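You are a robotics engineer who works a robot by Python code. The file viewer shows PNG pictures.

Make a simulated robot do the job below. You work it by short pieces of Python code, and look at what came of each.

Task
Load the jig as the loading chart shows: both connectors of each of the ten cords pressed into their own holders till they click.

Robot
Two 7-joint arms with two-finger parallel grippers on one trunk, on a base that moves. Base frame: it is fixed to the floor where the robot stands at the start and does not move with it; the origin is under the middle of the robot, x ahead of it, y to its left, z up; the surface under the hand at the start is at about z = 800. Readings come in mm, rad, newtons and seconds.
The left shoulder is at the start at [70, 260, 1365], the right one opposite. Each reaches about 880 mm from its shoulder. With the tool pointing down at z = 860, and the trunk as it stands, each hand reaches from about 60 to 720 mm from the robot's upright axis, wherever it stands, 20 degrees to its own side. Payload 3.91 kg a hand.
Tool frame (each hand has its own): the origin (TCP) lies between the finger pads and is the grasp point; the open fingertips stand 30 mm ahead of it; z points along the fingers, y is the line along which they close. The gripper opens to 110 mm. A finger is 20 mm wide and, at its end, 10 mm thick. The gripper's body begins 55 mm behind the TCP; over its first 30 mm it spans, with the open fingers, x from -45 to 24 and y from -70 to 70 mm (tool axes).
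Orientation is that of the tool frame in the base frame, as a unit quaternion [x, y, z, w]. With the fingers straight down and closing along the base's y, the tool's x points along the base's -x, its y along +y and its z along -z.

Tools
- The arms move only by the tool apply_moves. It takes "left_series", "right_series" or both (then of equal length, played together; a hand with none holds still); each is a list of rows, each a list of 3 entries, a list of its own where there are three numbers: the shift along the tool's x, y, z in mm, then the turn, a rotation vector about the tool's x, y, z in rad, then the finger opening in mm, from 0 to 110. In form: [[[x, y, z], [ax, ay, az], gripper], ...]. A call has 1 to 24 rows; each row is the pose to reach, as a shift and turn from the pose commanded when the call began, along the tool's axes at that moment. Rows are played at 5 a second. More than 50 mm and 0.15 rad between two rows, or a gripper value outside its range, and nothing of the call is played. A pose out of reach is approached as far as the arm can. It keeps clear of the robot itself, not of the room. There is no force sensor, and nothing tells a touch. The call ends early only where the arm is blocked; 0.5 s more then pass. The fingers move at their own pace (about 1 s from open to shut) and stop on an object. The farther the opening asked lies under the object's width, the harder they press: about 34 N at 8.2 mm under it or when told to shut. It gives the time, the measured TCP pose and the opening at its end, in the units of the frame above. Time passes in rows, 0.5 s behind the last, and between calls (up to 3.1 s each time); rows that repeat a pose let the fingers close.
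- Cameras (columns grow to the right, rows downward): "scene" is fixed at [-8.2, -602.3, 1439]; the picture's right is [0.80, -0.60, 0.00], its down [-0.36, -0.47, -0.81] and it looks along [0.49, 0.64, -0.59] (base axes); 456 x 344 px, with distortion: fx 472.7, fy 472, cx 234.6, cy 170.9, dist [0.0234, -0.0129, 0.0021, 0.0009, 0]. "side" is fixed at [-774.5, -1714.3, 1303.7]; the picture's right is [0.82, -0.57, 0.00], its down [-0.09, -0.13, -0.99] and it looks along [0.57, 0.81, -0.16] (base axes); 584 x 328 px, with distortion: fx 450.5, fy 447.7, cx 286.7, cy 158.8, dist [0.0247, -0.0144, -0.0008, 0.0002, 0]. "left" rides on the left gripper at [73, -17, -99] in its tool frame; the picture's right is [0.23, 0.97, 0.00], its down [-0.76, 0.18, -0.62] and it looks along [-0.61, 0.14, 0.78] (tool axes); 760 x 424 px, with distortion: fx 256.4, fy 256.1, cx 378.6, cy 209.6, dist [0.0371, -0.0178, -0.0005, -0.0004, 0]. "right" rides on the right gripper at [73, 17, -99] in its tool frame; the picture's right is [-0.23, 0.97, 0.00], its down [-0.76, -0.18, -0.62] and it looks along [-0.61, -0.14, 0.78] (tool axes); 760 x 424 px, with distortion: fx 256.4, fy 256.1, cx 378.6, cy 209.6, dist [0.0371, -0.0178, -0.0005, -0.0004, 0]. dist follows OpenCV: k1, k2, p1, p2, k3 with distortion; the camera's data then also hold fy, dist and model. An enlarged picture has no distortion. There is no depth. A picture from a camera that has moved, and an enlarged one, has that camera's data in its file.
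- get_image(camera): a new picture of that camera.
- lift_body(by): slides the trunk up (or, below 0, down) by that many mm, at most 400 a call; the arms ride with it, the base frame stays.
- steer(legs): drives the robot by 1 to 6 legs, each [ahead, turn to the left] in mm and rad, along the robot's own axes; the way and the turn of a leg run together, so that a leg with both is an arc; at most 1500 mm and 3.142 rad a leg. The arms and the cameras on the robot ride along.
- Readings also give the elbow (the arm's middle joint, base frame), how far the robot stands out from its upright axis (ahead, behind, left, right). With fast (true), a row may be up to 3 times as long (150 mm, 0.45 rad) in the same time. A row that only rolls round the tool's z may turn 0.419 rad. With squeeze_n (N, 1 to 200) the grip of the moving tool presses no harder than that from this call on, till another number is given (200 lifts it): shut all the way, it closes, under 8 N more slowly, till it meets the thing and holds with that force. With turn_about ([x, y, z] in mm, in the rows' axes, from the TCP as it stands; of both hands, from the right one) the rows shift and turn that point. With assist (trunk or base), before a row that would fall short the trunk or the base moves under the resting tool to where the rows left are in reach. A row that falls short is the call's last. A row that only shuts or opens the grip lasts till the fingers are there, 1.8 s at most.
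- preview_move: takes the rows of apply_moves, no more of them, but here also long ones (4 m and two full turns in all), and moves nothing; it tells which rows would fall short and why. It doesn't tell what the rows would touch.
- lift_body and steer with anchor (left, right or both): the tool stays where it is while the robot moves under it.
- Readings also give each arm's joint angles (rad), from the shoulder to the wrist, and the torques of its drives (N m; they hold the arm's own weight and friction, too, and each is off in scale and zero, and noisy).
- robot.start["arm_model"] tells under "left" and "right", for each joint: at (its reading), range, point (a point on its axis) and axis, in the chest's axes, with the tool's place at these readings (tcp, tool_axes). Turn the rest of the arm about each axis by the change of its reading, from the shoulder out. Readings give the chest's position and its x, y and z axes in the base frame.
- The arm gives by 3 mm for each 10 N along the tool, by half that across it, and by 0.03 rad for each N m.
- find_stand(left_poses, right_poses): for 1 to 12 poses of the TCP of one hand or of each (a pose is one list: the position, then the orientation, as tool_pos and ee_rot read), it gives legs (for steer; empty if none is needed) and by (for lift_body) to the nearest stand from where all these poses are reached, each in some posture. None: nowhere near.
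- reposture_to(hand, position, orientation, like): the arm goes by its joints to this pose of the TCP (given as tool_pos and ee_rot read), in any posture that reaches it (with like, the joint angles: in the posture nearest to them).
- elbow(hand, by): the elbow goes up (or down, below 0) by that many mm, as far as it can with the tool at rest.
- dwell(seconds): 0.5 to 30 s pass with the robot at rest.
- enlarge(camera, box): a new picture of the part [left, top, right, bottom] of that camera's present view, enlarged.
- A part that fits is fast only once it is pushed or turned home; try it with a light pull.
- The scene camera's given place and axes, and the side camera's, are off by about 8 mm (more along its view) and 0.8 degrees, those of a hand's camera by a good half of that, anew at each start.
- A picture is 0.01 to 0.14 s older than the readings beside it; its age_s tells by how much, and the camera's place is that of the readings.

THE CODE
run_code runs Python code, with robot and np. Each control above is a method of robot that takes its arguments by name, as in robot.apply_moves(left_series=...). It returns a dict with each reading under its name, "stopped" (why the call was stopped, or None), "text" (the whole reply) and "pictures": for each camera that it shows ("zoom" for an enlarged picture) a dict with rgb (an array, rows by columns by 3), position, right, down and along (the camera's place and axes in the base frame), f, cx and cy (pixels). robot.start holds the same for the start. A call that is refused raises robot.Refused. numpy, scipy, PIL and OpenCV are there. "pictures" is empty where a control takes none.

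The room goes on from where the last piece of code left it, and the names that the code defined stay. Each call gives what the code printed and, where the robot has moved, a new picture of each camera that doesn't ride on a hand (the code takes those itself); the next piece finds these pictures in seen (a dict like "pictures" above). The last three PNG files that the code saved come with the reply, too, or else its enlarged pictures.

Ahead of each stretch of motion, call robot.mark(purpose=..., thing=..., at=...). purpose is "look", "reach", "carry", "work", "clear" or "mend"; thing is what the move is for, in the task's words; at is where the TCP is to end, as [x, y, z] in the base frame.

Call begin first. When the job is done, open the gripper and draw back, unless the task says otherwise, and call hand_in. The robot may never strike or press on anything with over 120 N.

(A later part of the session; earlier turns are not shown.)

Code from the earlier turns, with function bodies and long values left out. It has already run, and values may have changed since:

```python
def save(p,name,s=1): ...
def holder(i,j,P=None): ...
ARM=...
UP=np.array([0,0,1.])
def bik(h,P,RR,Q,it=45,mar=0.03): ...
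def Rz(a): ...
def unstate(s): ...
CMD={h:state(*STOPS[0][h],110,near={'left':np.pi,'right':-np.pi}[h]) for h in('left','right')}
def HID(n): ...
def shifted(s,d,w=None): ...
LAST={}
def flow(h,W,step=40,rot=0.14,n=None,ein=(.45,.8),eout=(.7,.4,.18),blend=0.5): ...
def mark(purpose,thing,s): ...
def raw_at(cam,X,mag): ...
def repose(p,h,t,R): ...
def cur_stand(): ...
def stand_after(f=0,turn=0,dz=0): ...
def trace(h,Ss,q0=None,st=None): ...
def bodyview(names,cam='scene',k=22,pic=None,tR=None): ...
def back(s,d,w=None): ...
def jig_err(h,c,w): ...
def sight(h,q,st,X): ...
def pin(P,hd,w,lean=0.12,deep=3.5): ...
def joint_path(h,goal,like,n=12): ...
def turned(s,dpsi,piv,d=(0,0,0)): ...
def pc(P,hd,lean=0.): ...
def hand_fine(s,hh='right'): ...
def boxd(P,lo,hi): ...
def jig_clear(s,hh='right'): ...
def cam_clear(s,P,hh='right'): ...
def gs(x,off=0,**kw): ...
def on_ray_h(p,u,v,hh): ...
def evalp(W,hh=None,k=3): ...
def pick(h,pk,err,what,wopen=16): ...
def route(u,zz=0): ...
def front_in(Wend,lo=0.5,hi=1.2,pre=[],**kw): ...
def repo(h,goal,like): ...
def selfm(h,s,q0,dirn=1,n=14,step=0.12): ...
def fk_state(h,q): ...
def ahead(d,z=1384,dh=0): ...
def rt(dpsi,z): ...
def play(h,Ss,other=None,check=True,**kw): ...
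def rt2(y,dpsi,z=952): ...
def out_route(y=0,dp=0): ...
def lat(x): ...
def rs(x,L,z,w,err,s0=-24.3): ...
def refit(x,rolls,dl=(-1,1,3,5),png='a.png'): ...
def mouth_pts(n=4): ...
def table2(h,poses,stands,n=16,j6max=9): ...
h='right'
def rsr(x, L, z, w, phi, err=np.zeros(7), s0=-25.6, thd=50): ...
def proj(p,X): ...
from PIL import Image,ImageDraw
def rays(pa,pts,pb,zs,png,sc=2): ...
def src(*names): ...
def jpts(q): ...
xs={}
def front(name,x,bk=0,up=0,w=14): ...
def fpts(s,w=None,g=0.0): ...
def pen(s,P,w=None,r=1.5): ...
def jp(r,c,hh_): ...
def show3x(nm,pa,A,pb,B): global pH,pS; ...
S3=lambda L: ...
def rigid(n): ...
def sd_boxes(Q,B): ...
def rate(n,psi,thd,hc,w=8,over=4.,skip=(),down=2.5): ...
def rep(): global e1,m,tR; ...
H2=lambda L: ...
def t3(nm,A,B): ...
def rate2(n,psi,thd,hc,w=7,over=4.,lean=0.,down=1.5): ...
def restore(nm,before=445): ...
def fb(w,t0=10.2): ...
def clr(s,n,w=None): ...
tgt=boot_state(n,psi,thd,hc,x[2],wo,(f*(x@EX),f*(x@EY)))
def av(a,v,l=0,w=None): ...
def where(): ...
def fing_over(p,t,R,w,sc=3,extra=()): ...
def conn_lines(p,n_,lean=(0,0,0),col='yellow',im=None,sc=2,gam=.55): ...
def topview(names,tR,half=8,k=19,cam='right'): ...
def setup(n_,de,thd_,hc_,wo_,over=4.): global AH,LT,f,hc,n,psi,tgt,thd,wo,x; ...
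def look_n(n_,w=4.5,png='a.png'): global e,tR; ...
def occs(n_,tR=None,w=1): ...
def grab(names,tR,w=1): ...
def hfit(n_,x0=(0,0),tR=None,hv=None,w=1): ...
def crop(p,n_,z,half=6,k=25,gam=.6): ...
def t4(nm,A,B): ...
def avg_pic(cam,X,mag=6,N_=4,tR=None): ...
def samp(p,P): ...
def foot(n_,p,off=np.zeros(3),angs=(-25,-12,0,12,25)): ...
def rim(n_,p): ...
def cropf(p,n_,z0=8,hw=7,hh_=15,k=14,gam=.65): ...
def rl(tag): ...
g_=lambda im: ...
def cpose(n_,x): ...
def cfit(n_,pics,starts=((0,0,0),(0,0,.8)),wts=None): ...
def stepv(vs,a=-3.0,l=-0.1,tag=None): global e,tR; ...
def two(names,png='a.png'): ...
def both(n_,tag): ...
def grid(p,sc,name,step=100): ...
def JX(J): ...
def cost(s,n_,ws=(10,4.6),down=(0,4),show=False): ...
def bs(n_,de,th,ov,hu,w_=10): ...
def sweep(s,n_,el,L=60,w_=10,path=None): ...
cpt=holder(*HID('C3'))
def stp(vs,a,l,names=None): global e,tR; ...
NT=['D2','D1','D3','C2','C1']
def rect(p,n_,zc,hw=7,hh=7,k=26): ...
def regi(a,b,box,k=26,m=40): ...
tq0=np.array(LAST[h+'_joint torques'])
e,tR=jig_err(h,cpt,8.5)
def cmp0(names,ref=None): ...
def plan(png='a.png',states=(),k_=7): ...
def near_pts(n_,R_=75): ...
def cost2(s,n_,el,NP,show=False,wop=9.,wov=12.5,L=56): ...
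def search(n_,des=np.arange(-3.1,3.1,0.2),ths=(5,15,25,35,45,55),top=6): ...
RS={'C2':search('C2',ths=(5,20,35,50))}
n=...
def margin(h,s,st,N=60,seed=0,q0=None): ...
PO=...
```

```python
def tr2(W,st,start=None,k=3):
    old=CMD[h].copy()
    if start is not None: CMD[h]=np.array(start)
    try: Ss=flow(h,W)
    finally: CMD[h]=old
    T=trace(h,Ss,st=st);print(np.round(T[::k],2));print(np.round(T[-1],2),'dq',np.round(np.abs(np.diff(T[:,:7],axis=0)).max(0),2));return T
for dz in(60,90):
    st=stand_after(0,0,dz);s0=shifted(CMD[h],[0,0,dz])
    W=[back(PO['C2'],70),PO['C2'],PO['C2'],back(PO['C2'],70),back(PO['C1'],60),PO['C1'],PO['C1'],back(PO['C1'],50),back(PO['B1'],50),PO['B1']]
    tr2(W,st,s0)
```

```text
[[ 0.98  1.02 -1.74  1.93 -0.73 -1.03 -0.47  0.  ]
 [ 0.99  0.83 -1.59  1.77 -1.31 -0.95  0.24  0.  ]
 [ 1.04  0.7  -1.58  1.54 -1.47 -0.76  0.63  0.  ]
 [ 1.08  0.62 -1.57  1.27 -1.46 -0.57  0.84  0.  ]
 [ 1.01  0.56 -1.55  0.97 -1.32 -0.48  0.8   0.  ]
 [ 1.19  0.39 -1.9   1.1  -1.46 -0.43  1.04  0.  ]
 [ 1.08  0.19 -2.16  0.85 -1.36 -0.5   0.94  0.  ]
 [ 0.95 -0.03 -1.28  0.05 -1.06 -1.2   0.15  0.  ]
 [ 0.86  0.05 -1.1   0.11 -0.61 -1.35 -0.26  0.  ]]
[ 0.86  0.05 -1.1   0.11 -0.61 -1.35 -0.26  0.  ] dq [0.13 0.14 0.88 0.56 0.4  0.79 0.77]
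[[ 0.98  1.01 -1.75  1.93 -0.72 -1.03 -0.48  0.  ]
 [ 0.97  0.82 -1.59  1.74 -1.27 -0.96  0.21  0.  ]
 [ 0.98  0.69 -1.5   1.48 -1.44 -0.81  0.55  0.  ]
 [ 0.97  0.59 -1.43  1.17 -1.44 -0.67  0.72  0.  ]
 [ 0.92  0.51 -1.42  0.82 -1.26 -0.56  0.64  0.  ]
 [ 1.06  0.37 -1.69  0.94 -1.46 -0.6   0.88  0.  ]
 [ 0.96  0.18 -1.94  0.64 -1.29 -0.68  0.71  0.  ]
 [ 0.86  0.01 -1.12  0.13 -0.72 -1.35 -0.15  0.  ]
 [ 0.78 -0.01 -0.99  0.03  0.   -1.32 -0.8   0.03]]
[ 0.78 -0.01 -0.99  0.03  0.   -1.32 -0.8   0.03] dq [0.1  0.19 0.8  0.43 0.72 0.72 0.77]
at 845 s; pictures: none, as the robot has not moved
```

```python
def arc(f,turn,dz):
    b=cur_stand();a=b[2]+turn/2;c=f*np.sinc(turn/2/np.pi);return (b[0]+c*np.cos(a),b[1]+c*np.sin(a),b[2]+turn,LAST['chest position'][2]+dz)
def ride(s,st):
    b=cur_stand();s=np.array(s,float);d=Rz(st[2]-b[2])@(s[:3]-[b[0],b[1],0]);s[:3]=d+[st[0],st[1],st[3]-LAST['chest position'][2]];s[3]+=st[2]-b[2];return s
def seq(st,s0,L):
    old=CMD[h].copy();q=np.array(LAST[h+'_joint angles']);out=[];cur=s0
    for nm,s in L:
        CMD[h]=np.array(cur)
        try: Ss=flow(h,[back(cur,50),back(s,50),s],rot=.08)
        finally: CMD[h]=old
        T=trace(h,Ss,q0=q,st=st);q=T[-1,:7];cur=s;A=ARM[h]['rng'];m=np.minimum(q-A[:,0],A[:,1]-q)
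        out.append('%s m%.2f(j%d) j4 %.2f dq%.2f e%.2f'%(nm,m.min(),m.argmin()+1,q[3],np.abs(np.diff(T[:,:7],axis=0)).max(),T[:,7].max()))
    return out
for f_,tn,dz in((60,0,60),(60,0,100),(100,0,100),(100,0,140),(0,.2,100),(60,.2,100),(60,.2,140),(120,.2,120),(140,.1,140),(140,.2,160)):
    st=arc(f_,tn,dz);print(f_,tn,dz,np.round(ride(CMD[h],st)[:4],1),*seq(st,ride(CMD[h],st),[(k,PO[k]) for k in('C2','C1','B1','D1','D5','B5','A5')]),sep=' | ')
```

```text
60 | 0 | 60 | [371.1 110.8 958.4   0.1] | C2 m0.19(j5) j4 1.28 dq0.24 e0.00 | C1 m0.09(j5) j4 1.15 dq0.12 e0.00 | B1 m0.00(j3) j4 0.14 dq0.39 e0.01 | D1 m0.00(j4) j4 0.03 dq0.40 e0.79 | D5 m0.00(j3) j4 0.03 dq0.44 e0.94 | B5 m0.00(j4) j4 0.03 dq0.83 e0.96 | A5 m0.00(j4) j4 0.03 dq0.09 e0.09
60 | 0 | 100 | [371.1 110.8 998.4   0.1] | C2 m0.25(j5) j4 1.11 dq0.23 e0.00 | C1 m0.13(j5) j4 0.91 dq0.11 e0.00 | B1 m0.05(j4) j4 0.09 dq0.70 e0.00 | D1 m0.01(j3) j4 1.67 dq0.42 e0.00 | D5 m0.03(j3) j4 1.65 dq0.23 e0.00 | B5 m0.11(j3) j4 0.53 dq0.12 e0.00 | A5 m0.33(j4) j4 0.37 dq0.09 e0.00
100 | 0 | 100 | [404.9 132.2 998.4   0.1] | C2 m0.26(j5) j4 1.29 dq0.24 e0.00 | C1 m0.11(j5) j4 1.11 dq0.12 e0.00 | B1 m0.00(j3) j4 0.10 dq0.37 e0.02 | D1 m0.00(j3) j4 0.03 dq0.27 e0.78 | D5 m0.00(j4) j4 0.03 dq1.03 e0.79 | B5 m0.00(j3) j4 0.11 dq0.43 e0.70 | A5 m0.26(j4) j4 0.29 dq0.09 e0.00
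100 | 0 | 140 | [ 404.9  132.2 1038.4    0.1] | C2 m0.34(j5) j4 1.12 dq0.22 e0.00 | C1 m0.18(j5) j4 0.85 dq0.10 e0.00 | B1 m0.06(j4) j4 0.10 dq0.48 e0.00 | D1 m0.03(j3) j4 1.59 dq0.37 e0.00 | D5 m0.05(j3) j4 1.54 dq0.20 e0.00 | B5 m0.24(j3) j4 0.33 dq0.12 e0.00 | A5 m0.24(j4) j4 0.28 dq0.22 e0.02
0 | 0.2 | 100 | [330.1 201.5 998.4   0.3] | C2 m0.31(j5) j4 1.06 dq0.21 e0.00 | C1 m0.16(j5) j4 0.87 dq0.09 e0.00 | B1 m0.04(j4) j4 0.08 dq0.64 e0.00 | D1 m0.01(j3) j4 1.63 dq0.34 e0.00 | D5 m0.03(j3) j4 1.60 dq0.19 e0.00 | B5 m0.15(j4) j4 0.18 dq0.25 e0.00 | A5 m0.00(j4) j4 0.03 dq0.39 e0.03
60 | 0.2 | 100 | [377.3 238.4 998.4   0.3] | C2 m0.33(j5) j4 1.32 dq0.22 e0.00 | C1 m0.12(j5) j4 1.15 dq0.13 e0.00 | B1 m0.12(j5) j4 0.37 dq0.24 e0.00 | D1 m0.04(j3) j4 1.74 dq0.48 e0.00 | D5 m0.04(j3) j4 1.67 dq0.18 e0.00 | B5 m0.20(j3) j4 0.56 dq0.12 e0.00 | A5 m0.37(j4) j4 0.41 dq0.12 e0.00
60 | 0.2 | 140 | [ 377.3  238.4 1038.4    0.3] | C2 m0.43(j5) j4 1.15 dq0.20 e0.00 | C1 m0.21(j5) j4 0.91 dq0.10 e0.00 | B1 m0.03(j4) j4 0.06 dq0.51 e0.00 | D1 m0.03(j3) j4 1.58 dq0.39 e0.00 | D5 m0.05(j3) j4 1.51 dq0.16 e0.00 | B5 m0.13(j4) j4 0.17 dq0.31 e0.01 | A5 m0.50(j4) j4 0.53 dq0.40 e0.07
120 | 0.2 | 120 | [ 424.5  275.3 1018.4    0.3] | C2 m0.44(j5) j4 1.45 dq0.22 e0.00 | C1 m0.13(j5) j4 1.25 dq0.14 e0.00 | B1 m0.11(j5) j4 0.71 dq0.18 e0.00 | D1 m0.08(j3) j4 1.72 dq1.25 e0.00 | D5 m0.04(j3) j4 1.62 dq0.22 e0.00 | B5 m0.17(j3) j4 0.59 dq0.11 e0.00 | A5 m0.36(j4) j4 0.40 dq0.14 e0.00
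140 | 0.1 | 140 | [ 442.7  220.4 1038.4    0.2] | C2 m0.41(j5) j4 1.36 dq0.22 e0.00 | C1 m0.14(j5) j4 1.12 dq0.14 e0.00 | B1 m0.14(j5) j4 0.38 dq0.22 e0.00 | D1 m0.08(j3) j4 1.65 dq1.04 e0.00 | D5 m0.05(j3) j4 1.57 dq0.20 e0.00 | B5 m0.14(j3) j4 0.58 dq0.11 e0.00 | A5 m0.31(j4) j4 0.34 dq0.12 e0.00
140 | 0.2 | 160 | [ 440.2  287.6 1058.4    0.3] | C2 m0.55(j5) j4 1.34 dq0.21 e0.00 | C1 m0.19(j5) j4 1.07 dq0.12 e0.00 | B1 m0.20(j5) j4 0.31 dq0.22 e0.00 | D1 m0.07(j3) j4 1.57 dq0.73 e0.00 | D5 m0.06(j3) j4 1.45 dq0.20 e0.00 | B5 m0.21(j4) j4 0.25 dq0.15 e0.00 | A5 m0.10(j4) j4 0.13 dq0.28 e0.04
at 845 s; pictures: none, as the robot has not moved
```

```python
print(type(RS),list(RS) if isinstance(RS,dict) else len(RS))
for n_ in('B1','C1','C2'):
    NP=near_pts(n_);print(n_)
    for de in((-1.6,-1.35,-1.2,-1.05,-.9,-.75) if n_!='C2' else (-1.8,-1.6,-1.5,-1.4,-1.2,-1.0,-.8,-.4,0)):
        row=[]
        for th in((25,35,45,55) if n_!='C2' else (5,12,20,28)):
            ov=3.6 if n_!='C2' else 5.5;s=bs(n_,de,th,ov,33.5);row.append(min((round(cost2(s,n_,np.radians(el),NP),1),el) for el in {90-th,min(90-th,35),8}))
        print(de,row)
```

```text
<class 'dict'> ['C2', 'C1', 'B1']
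B1
-1.6 [(35.7, 8), (29.5, 8), (22.6, 35), (23.9, 35)]
-1.35 [(40.1, 8), (31.9, 8), (25.0, 8), (16.5, 35)]
-1.2 [(39.7, 8), (36.2, 8), (29.8, 35), (23.5, 35)]
-1.05 [(np.float64(40.4), 35), (np.float64(38.7), 35), (np.float64(39.2), 8), (np.float64(35.0), 8)]
-0.9 [(np.float64(68.3), 65), (np.float64(63.9), 8), (np.float64(58.6), 8), (np.float64(53.3), 8)]
-0.75 [(np.float64(100.9), 8), (np.float64(94.6), 8), (np.float64(86.7), 8), (np.float64(83.1), 8)]
C1
-1.6 [(11.4, 35), (10.3, 35), (5.9, 35), (4.4, 35)]
-1.35 [(9.0, 8), (4.0, 8), (1.4, 35), (0.4, 35)]
-1.2 [(5.6, 8), (2.1, 8), (0.5, 35), (0.3, 35)]
-1.05 [(np.float64(10.7), 8), (np.float64(5.5), 8), (np.float64(3.4), 35), (np.float64(3.7), 35)]
-0.9 [(np.float64(39.2), 8), (np.float64(30.7), 8), (np.float64(24.9), 35), (np.float64(23.6), 35)]
-0.75 [(np.float64(76.2), 8), (np.float64(65.0), 8), (np.float64(55.7), 35), (np.float64(54.5), 35)]
C2
-1.8 [(37.1, 85), (22.8, 78), (20.7, 70), (np.float64(54.8), 62)]
-1.6 [(35.0, 85), (18.1, 78), (12.9, 70), (np.float64(29.5), 62)]
-1.5 [(35.6, 85), (18.3, 78), (8.7, 70), (np.float64(34.3), 62)]
-1.4 [(34.5, 85), (19.4, 78), (9.0, 70), (np.float64(42.4), 62)]
-1.2 [(33.7, 85), (22.2, 78), (33.3, 70), (np.float64(81.0), 62)]
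-1.0 [(np.float64(36.9), 85), (np.float64(47.7), 78), (np.float64(83.0), 70), (np.float64(116.3), 62)]
-0.8 [(np.float64(57.3), 85), (np.float64(87.3), 78), (np.float64(85.6), 70), (np.float64(94.9), 62)]
-0.4 [(59.7, 85), (45.5, 78), (np.float64(40.5), 70), (np.float64(91.6), 62)]
0 [(47.2, 8), (29.2, 8), (18.9, 35), (np.float64(18.1), 62)]
at 845 s; pictures: none, as the robot has not moved
```

```python
Cc=two(['D1','D2','D3','D4','D5'])
Image.fromarray(np.vstack([topview(['D1','D2','D3','D4','D5'],tR),topview(['C1','C2','C3','C4','C5'],tR)])).save('b.png')
print(cpt,tq0,NT)
for n_ in('D1','D4','D5'):
    NP=near_pts(n_);print(n_,[(de,cost2(bs(n_,de,32,3.8,33.5),n_,np.radians(20),NP,show=True)) for de in(-.3,0,.3)])
```

```text
cam [ 312.27   60.29 1040.11]
[368.26  60.58 858.61] [15.71  7.9   7.74  3.72  0.61 -0.29  0.11] ['D2', 'D1', 'D3', 'C2', 'C1']
D1 [(-0.3, (4.9, {'rB4': (0.1, 1.8, 175), 'rD5': (0.1, 1.9, 248), 'gD1': (4.7, 0.6, 0)}, 4.8)), (0, (3.8, {'rB4': (0.2, 2.5, 177), 'rD5': (0.0, 0.8, 248), 'gD1': (3.6, 0.5, 0)}, 4.8)), (0.3, (2.1, {'rB4': (0.1, 1.6, 177), 'rD5': (0.0, 0.7, 248), 'gD1': (2.0, 0.3, 0)}, 3.7))]
D4 [(-0.3, (0.3, {'yD4': (0.1, 0.0, 0), 'rD5': (0.2, 2.2, 182)}, 3.7)), (0, (0.0, {'rD5': (0.0, 0.5, 185)}, 4.8)), (0.3, (0, {}, 3.7))]
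D5 [(-0.3, (0, {}, 4.3)), (0, (0, {}, 4.7)), (0.3, (0.0, {'rD5': (0.0, 0.0, 0)}, 5.5))]
at 845 s; pictures: a.png, b.png
```

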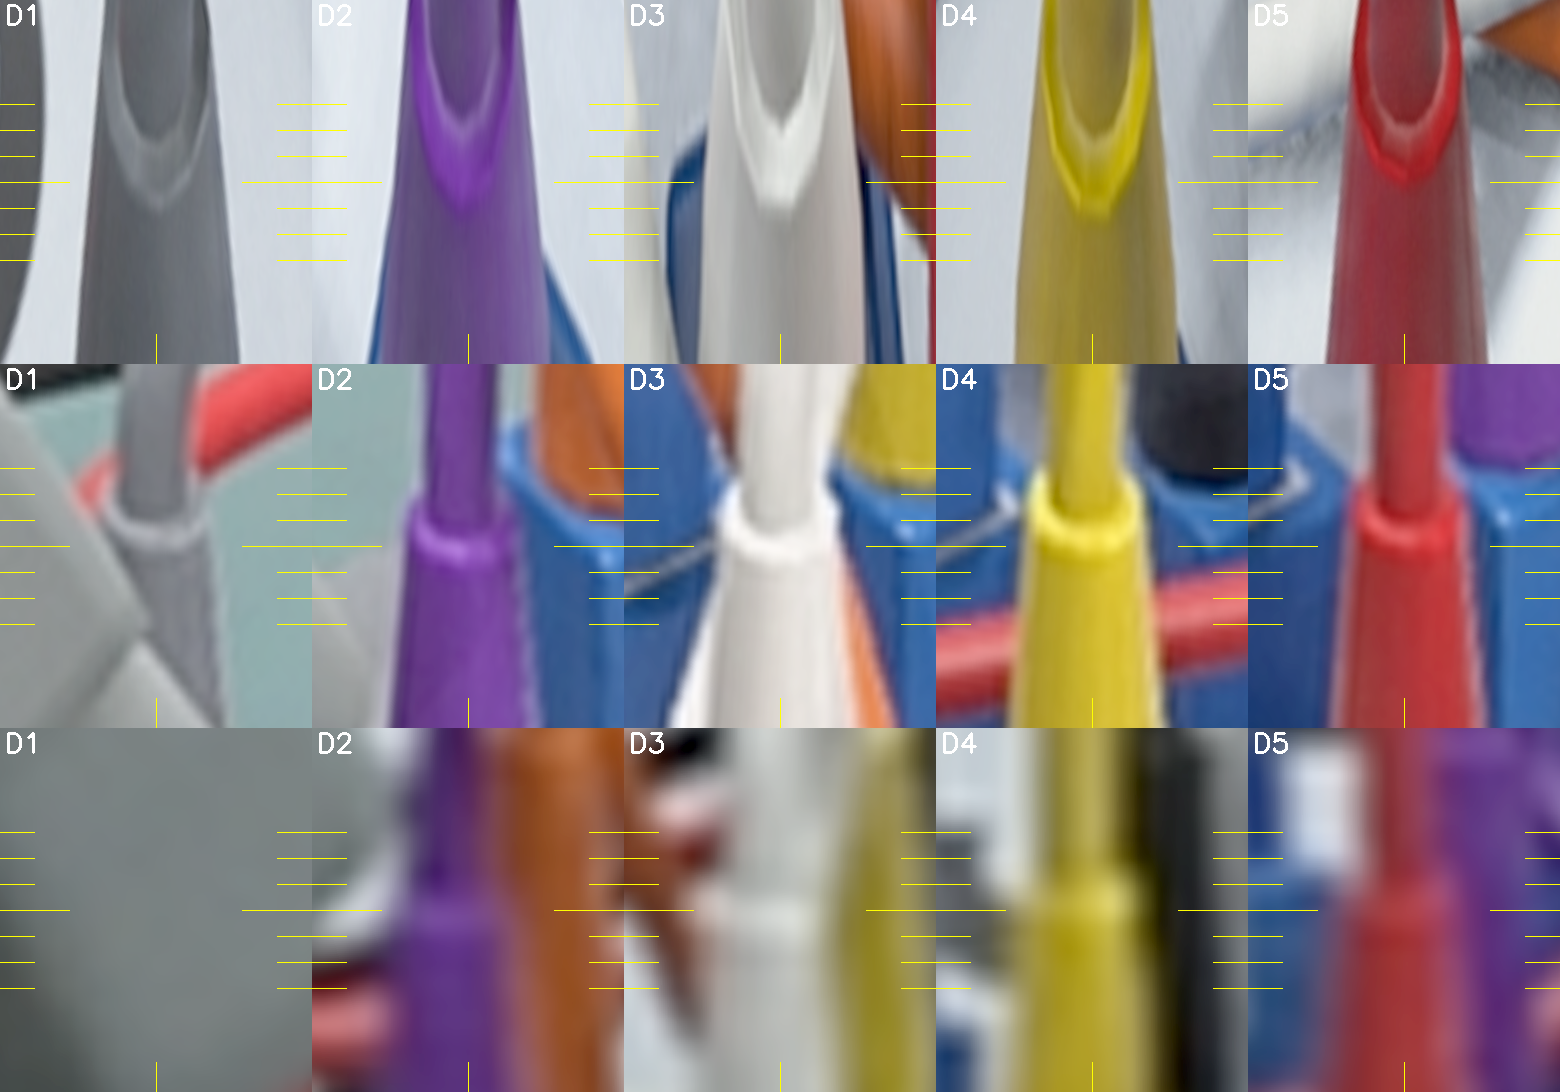

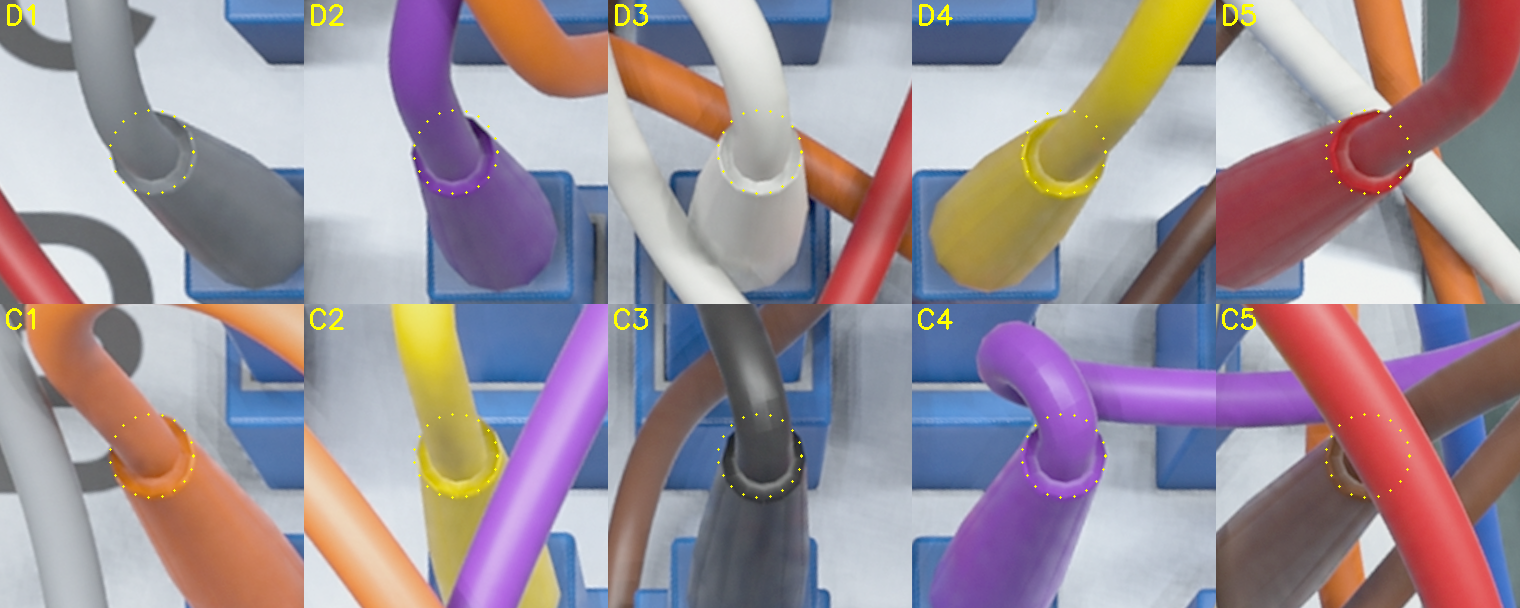

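```python
PS1=cmp0(['D1','D2','D4','D5'])
xs['D1']=np.array([0,0,0.4]);setup('D1',0,32,33.5-3.8*np.tan(np.radians(32)),9.5,3.8)
ef=e.copy();ef[3:]=0;print(ef,tgt)
Ss=evalp([av(13,2)-ef,av(0,0)-ef],k=0)
mark('reach','grey connector in D1',Ss[-1]);play(h,Ss,squeeze_n=200)
e,tR=jig_err(h,cpt,9.5);where();tq0=np.array(LAST[h+'_joint torques'])
NT=['D1','D2','C1','C2','D3'];TV=[topview(NT,tR)];BV=[bodyview([n])];Image.fromarray(TV[0]).save('a.png')
save(repose(raw_at(h,holder(*HID(n))+30*UP,3.5),h,*tR),'b.png',1.5)
```

```text
D1 [(0.15, 0.08, 0.71), (0.42, 0.62, 0.11)]
D2 [(-0.27, -0.58, 0.83), (-0.12, -0.73, 0.83)]
D4 [(-0.46, 0.31, 0.8), (-0.19, 0.12, 0.88)]
D5 [(-0.54, 0.15, 0.36), (1.42, -0.04, 0.89)]
[-0.26 -0.07  0.2   0.    0.    0.    0.  ] [333.62 104.47 887.21   0.13   0.56   0.     9.5 ]
5 ok q3 max -1.77 j5 min -0.63 j6 min -1.02 j2 min 0.97 end [ 0.98  0.97 -1.77  1.86 -0.62 -0.99 -0.62]
dq [0.   0.03 0.   0.03 0.02 0.01 0.01] chart 172 jig [[97, 74, 136], [179, 129, 228]]
t=846.5 right tip [333.05 105.17 886.9 ] err [-0.83  0.63 -0.11] [-0.0028, -0.0058, 0.001] w 8.4 q [ 0.99  0.96 -1.78  1.86 -0.63 -0.99 -0.59] chest 1405.7
jig fit [64] 0.2 err [-1.49 -0.23 -0.32] [-0.0045, -0.0066, -0.0001]
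tool at a 1.24 v -0.52 left 0.00
at 847 s; pictures: scene, side, a.png, b.png
```

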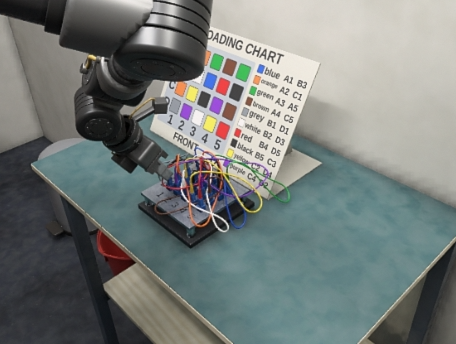

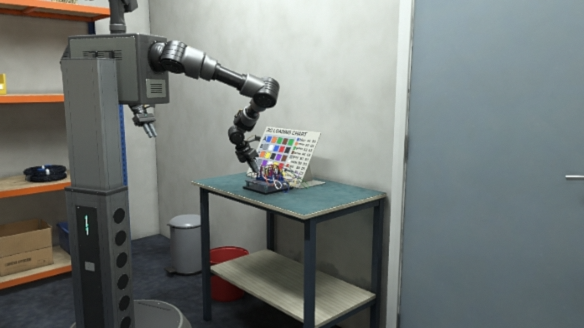

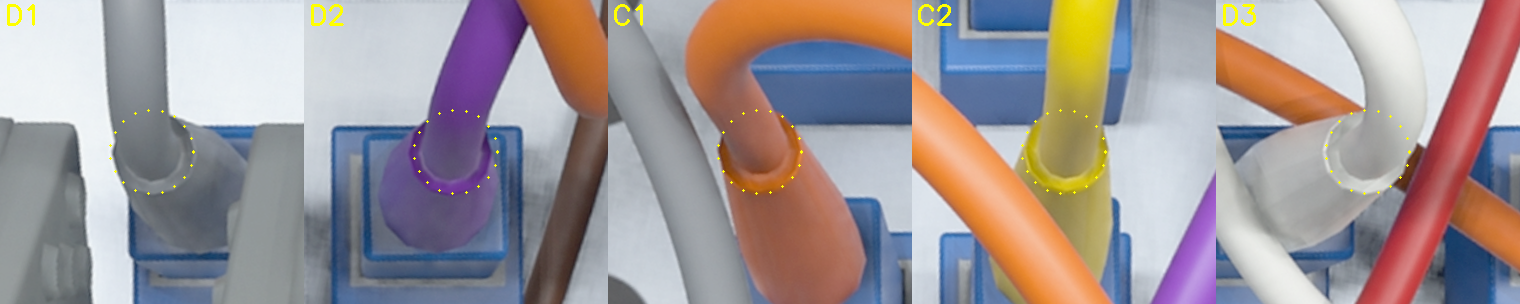

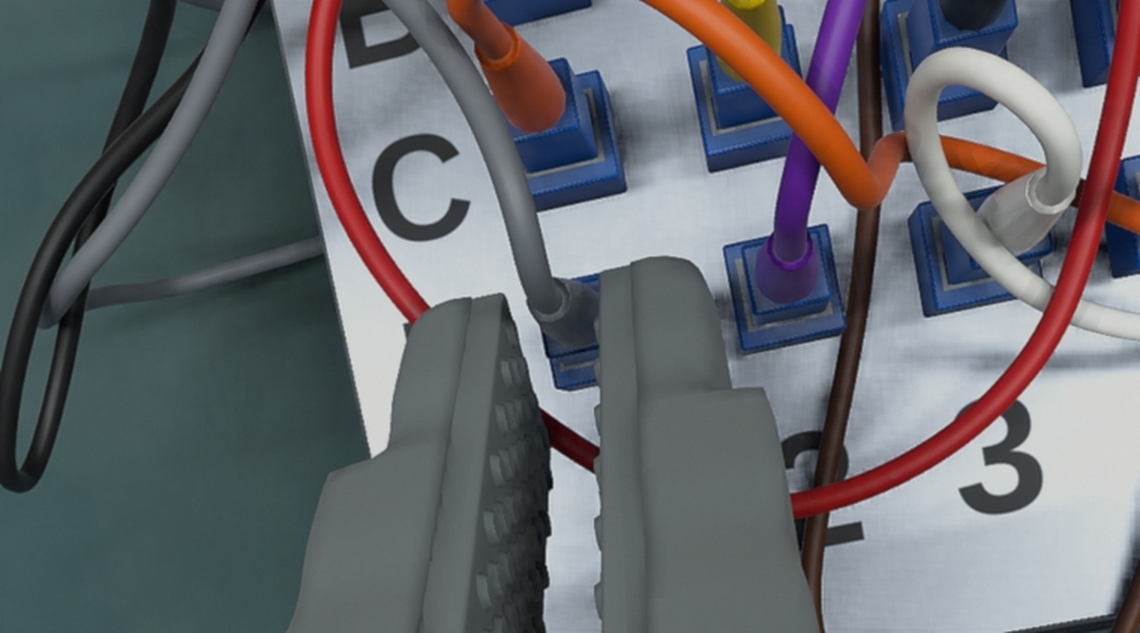

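```python
ef=e.copy();ef[3:]=0
s=av(0,0,0,0)-ef;mark('work','grey connector in D1',av(0,-2));play(h,[shifted(s,0,9.5),s],check=False)
e,tR=jig_err(h,cpt,5);where();TV.append(topview(NT,tR));BV.append(bodyview([n]));tq0=np.array(LAST[h+'_joint torques'])
stp([-3,-6,-8],0.5,-0.4)
```

```text
t=847.2 right tip [334.35 105.23 887.48] err [-0.75  0.53 -0.05] [-0.0042, -0.0067, 0.0002] w 3.7 q [ 0.99  0.96 -1.78  1.86 -0.63 -0.99 -0.59] chest 1405.7
jig fit [67] 0.19 err [-1.38 -0.46 -0.76] [-0.0047, -0.0083, -0.0002]
tool at a -0.08 v -0.44 left -0.24
t=848.2 right tip [334.47 105.47 886.23] err [-0.19  1.23  6.7 ] [-0.0059, 0.0079, 0.0035] w 3.7 q [ 0.98  0.96 -1.78  1.86 -0.59 -1.   -0.62] chest 1406.3
jig fit [67] 0.17 err [-0.83  0.64  6.59] [-0.0066, 0.0078, 0.0029]
tool at a -0.26 v -1.09 left 0.38
cmd -8.0 tool -1.09 lag 6.91 F [  0.6   0.1 -15.3]
at 848 s; pictures: scene, side, a.png, b.png
```

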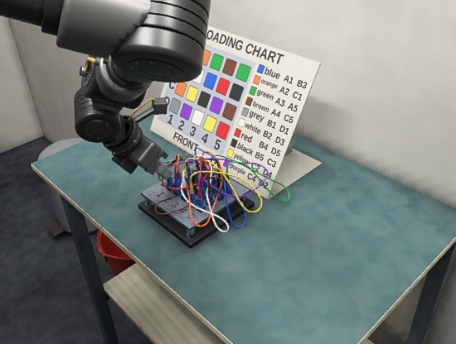

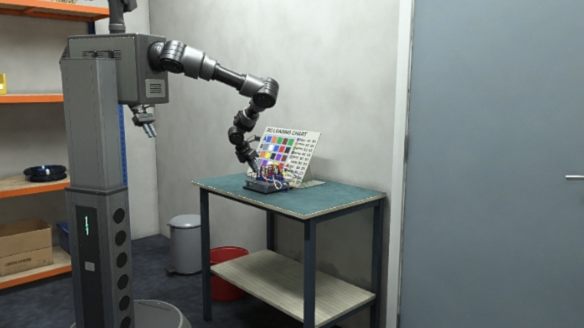

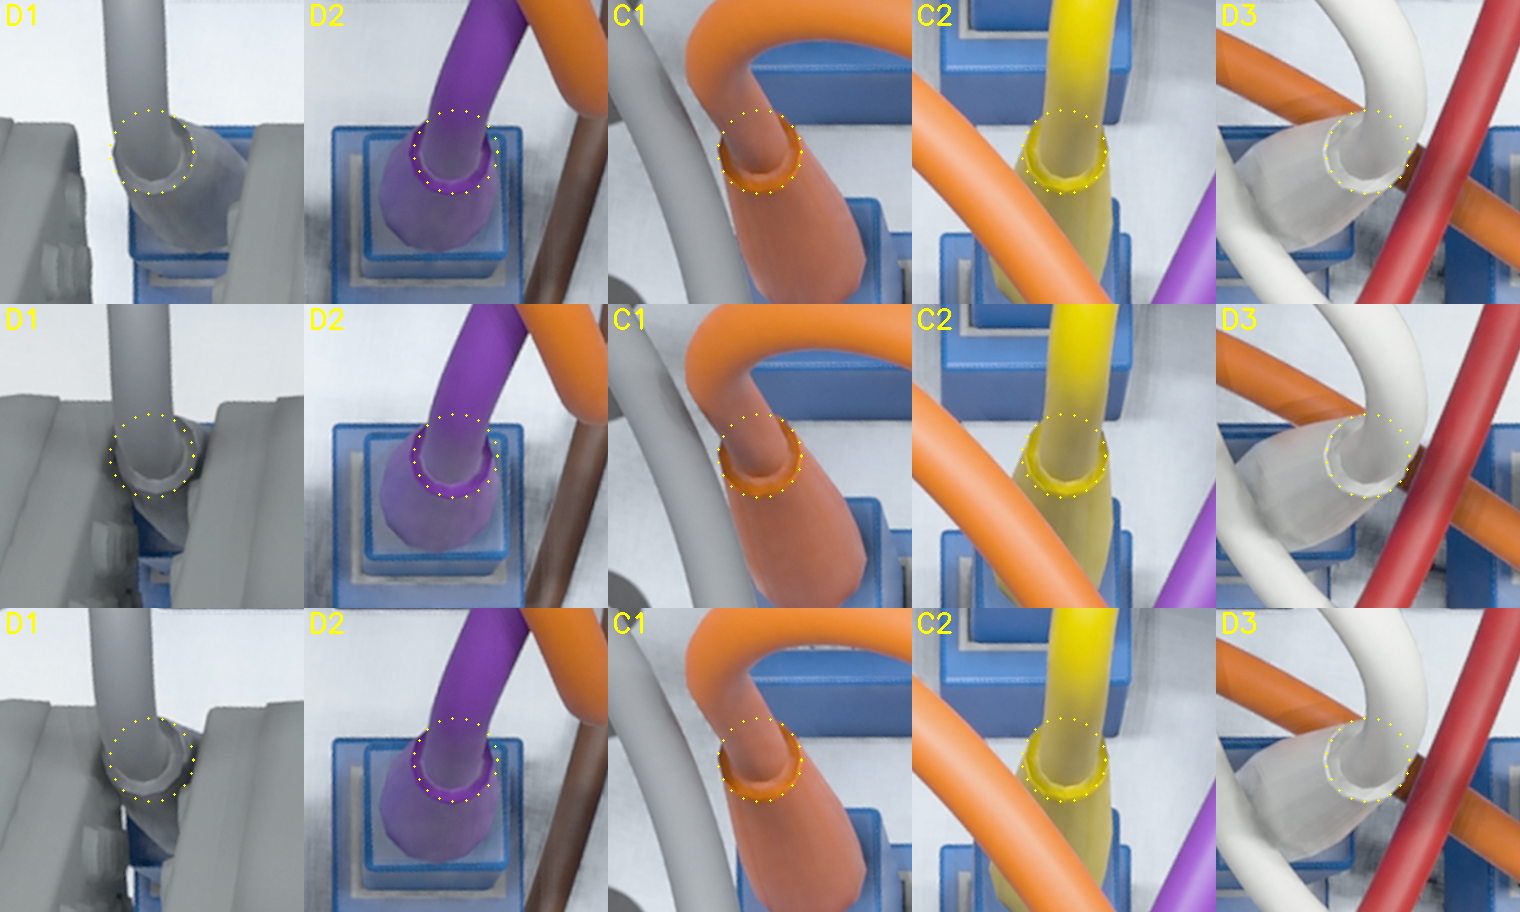

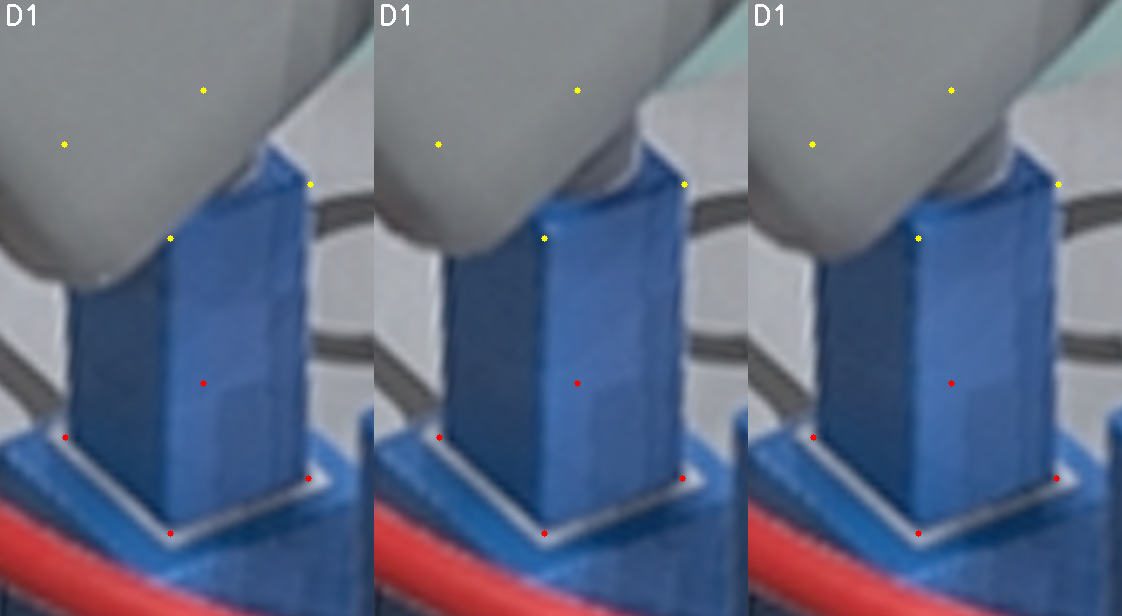

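```python
stp([-10,-12,-13.5],0.9,-1.3)
```

```text
t=849.0 right tip [333.92 104.76 885.62] err [-0.46  1.46 11.58] [-0.0073, 0.0208, 0.0018] w 3.8 q [ 0.98  0.96 -1.79  1.85 -0.56 -1.01 -0.64] chest 1405.0
jig fit [69] 0.16 err [-0.11  1.17 11.35] [-0.008, 0.019, 0.0023]
tool at a -0.65 v -1.82 left -0.09
cmd -13.5 tool -1.82 lag 11.68 F [ -2.    0.3 -22.5]
at 849 s; pictures: scene, side, a.png, b.png
```

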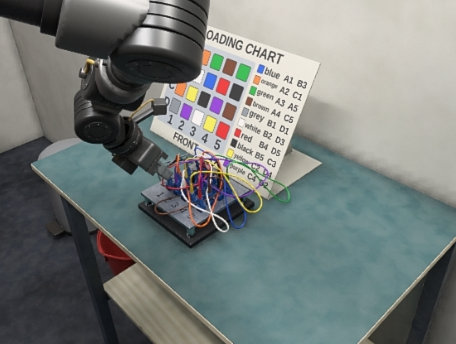

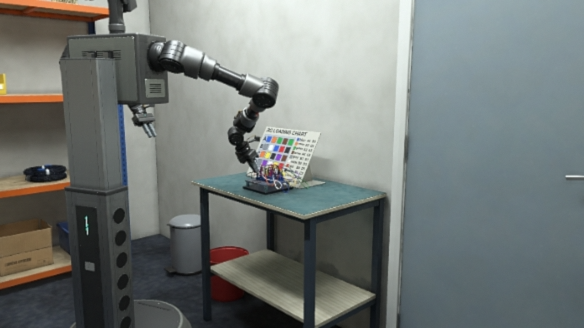

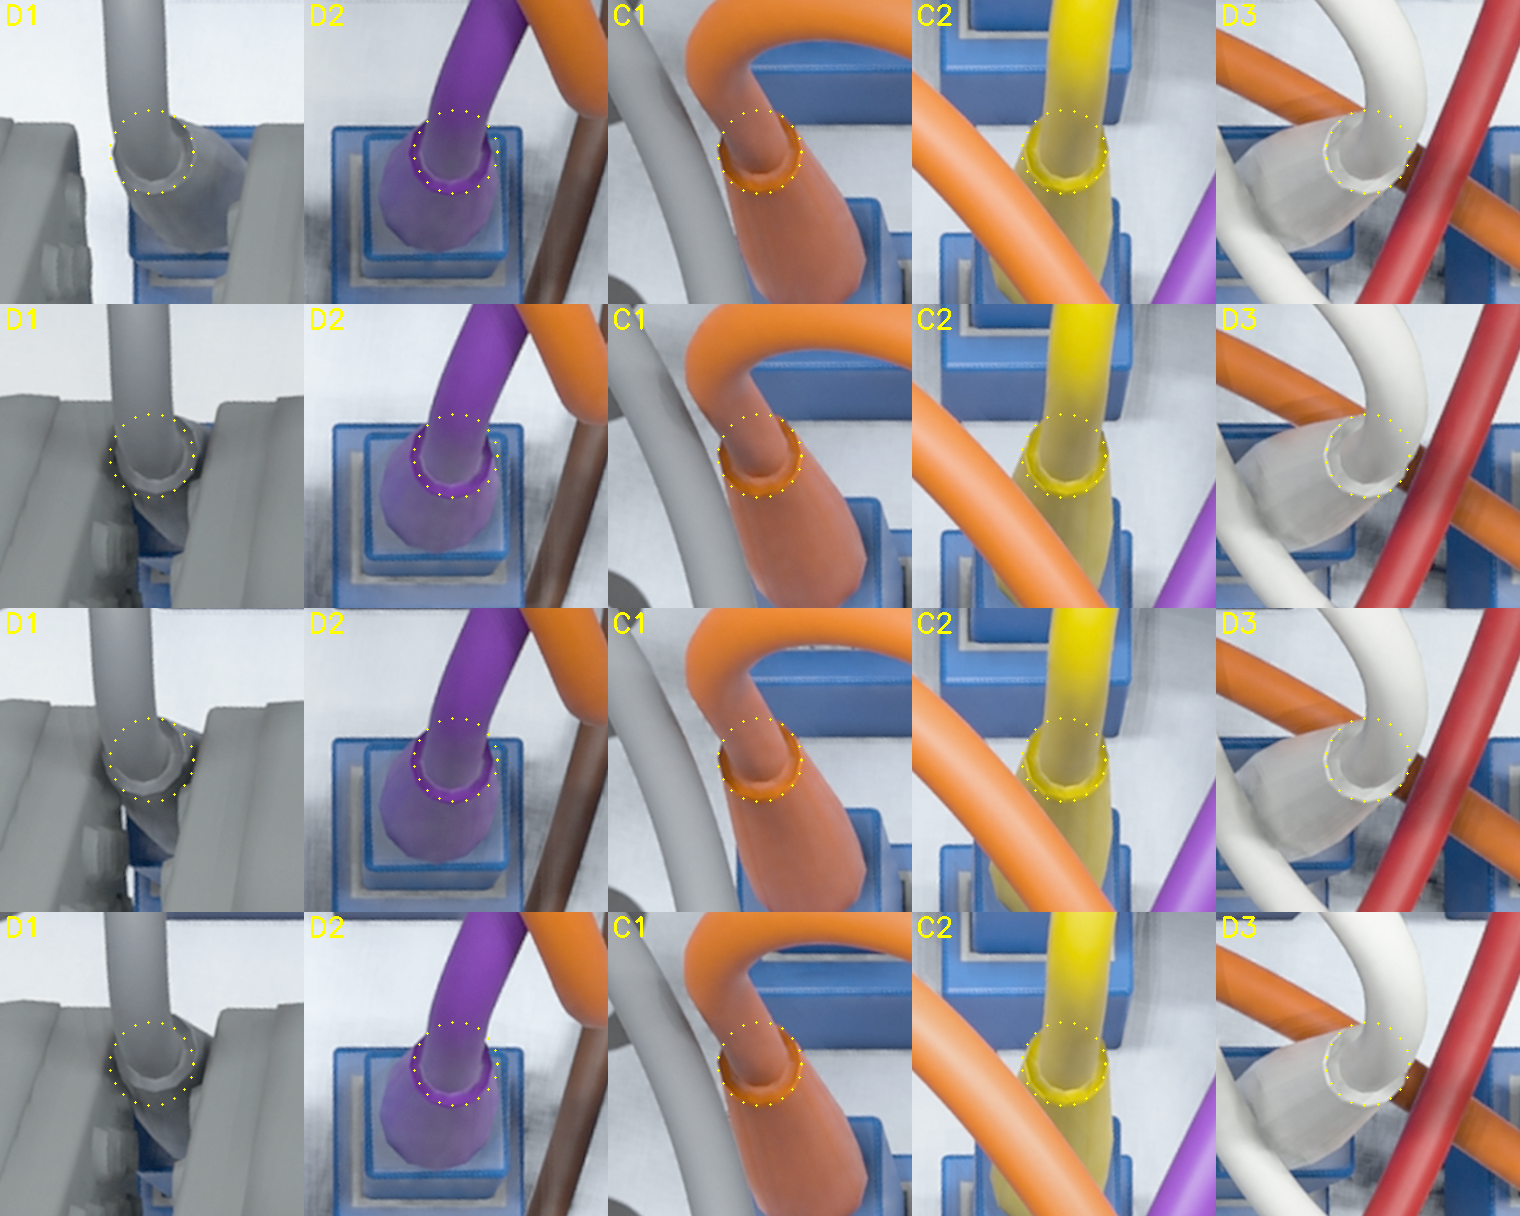

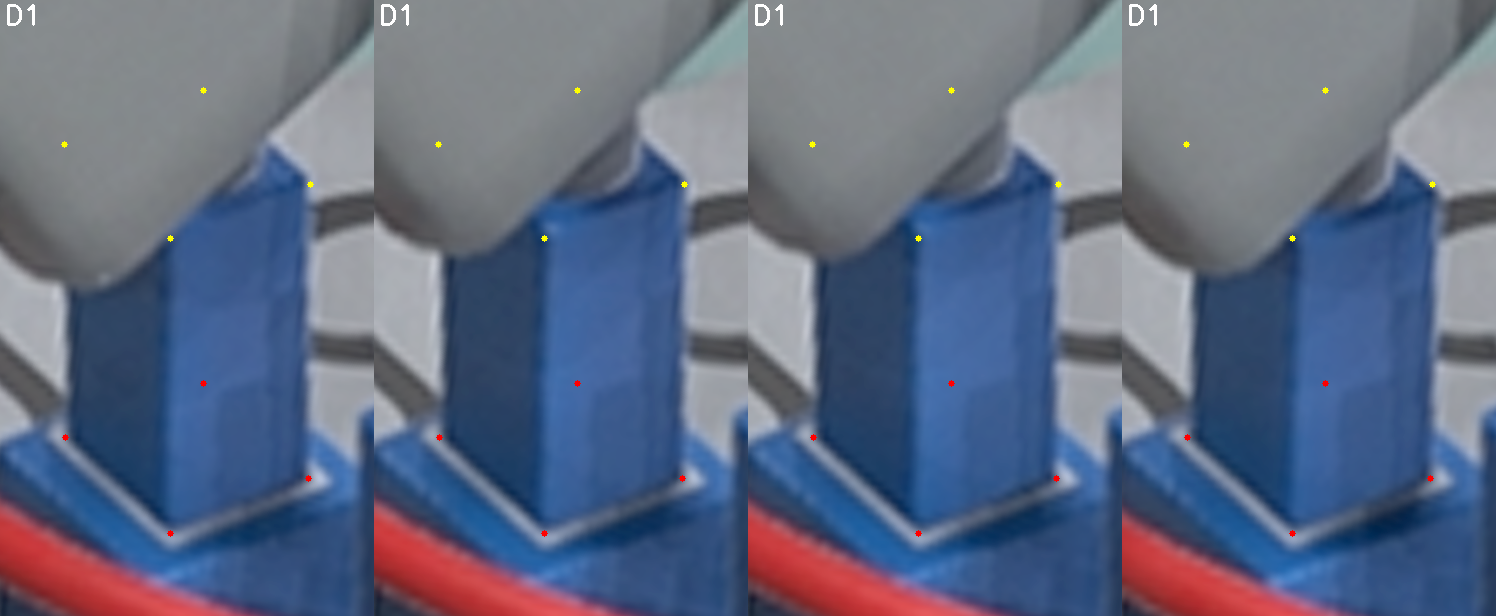

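```python
stp([-10,-6,-3,-1.4],0.3,-0.1)
```

```text
t=850.6 right tip [335.79 106.17 885.69] err [ 0.97  1.6  -0.44] [-0.0035, -0.0076, 0.0012] w 3.8 q [ 0.99  0.96 -1.77  1.86 -0.63 -0.98 -0.6 ] chest 1405.9
jig fit [70] 0.15 err [-0.23  0.08 -0.57] [-0.0043, -0.0083, 0.0012]
tool at a -0.99 v -1.65 left 0.05
cmd -1.4 tool -1.65 lag -0.25 F [-0.7 -1.6  4. ]
at 851 s; pictures: scene, side, a.png, b.png
```

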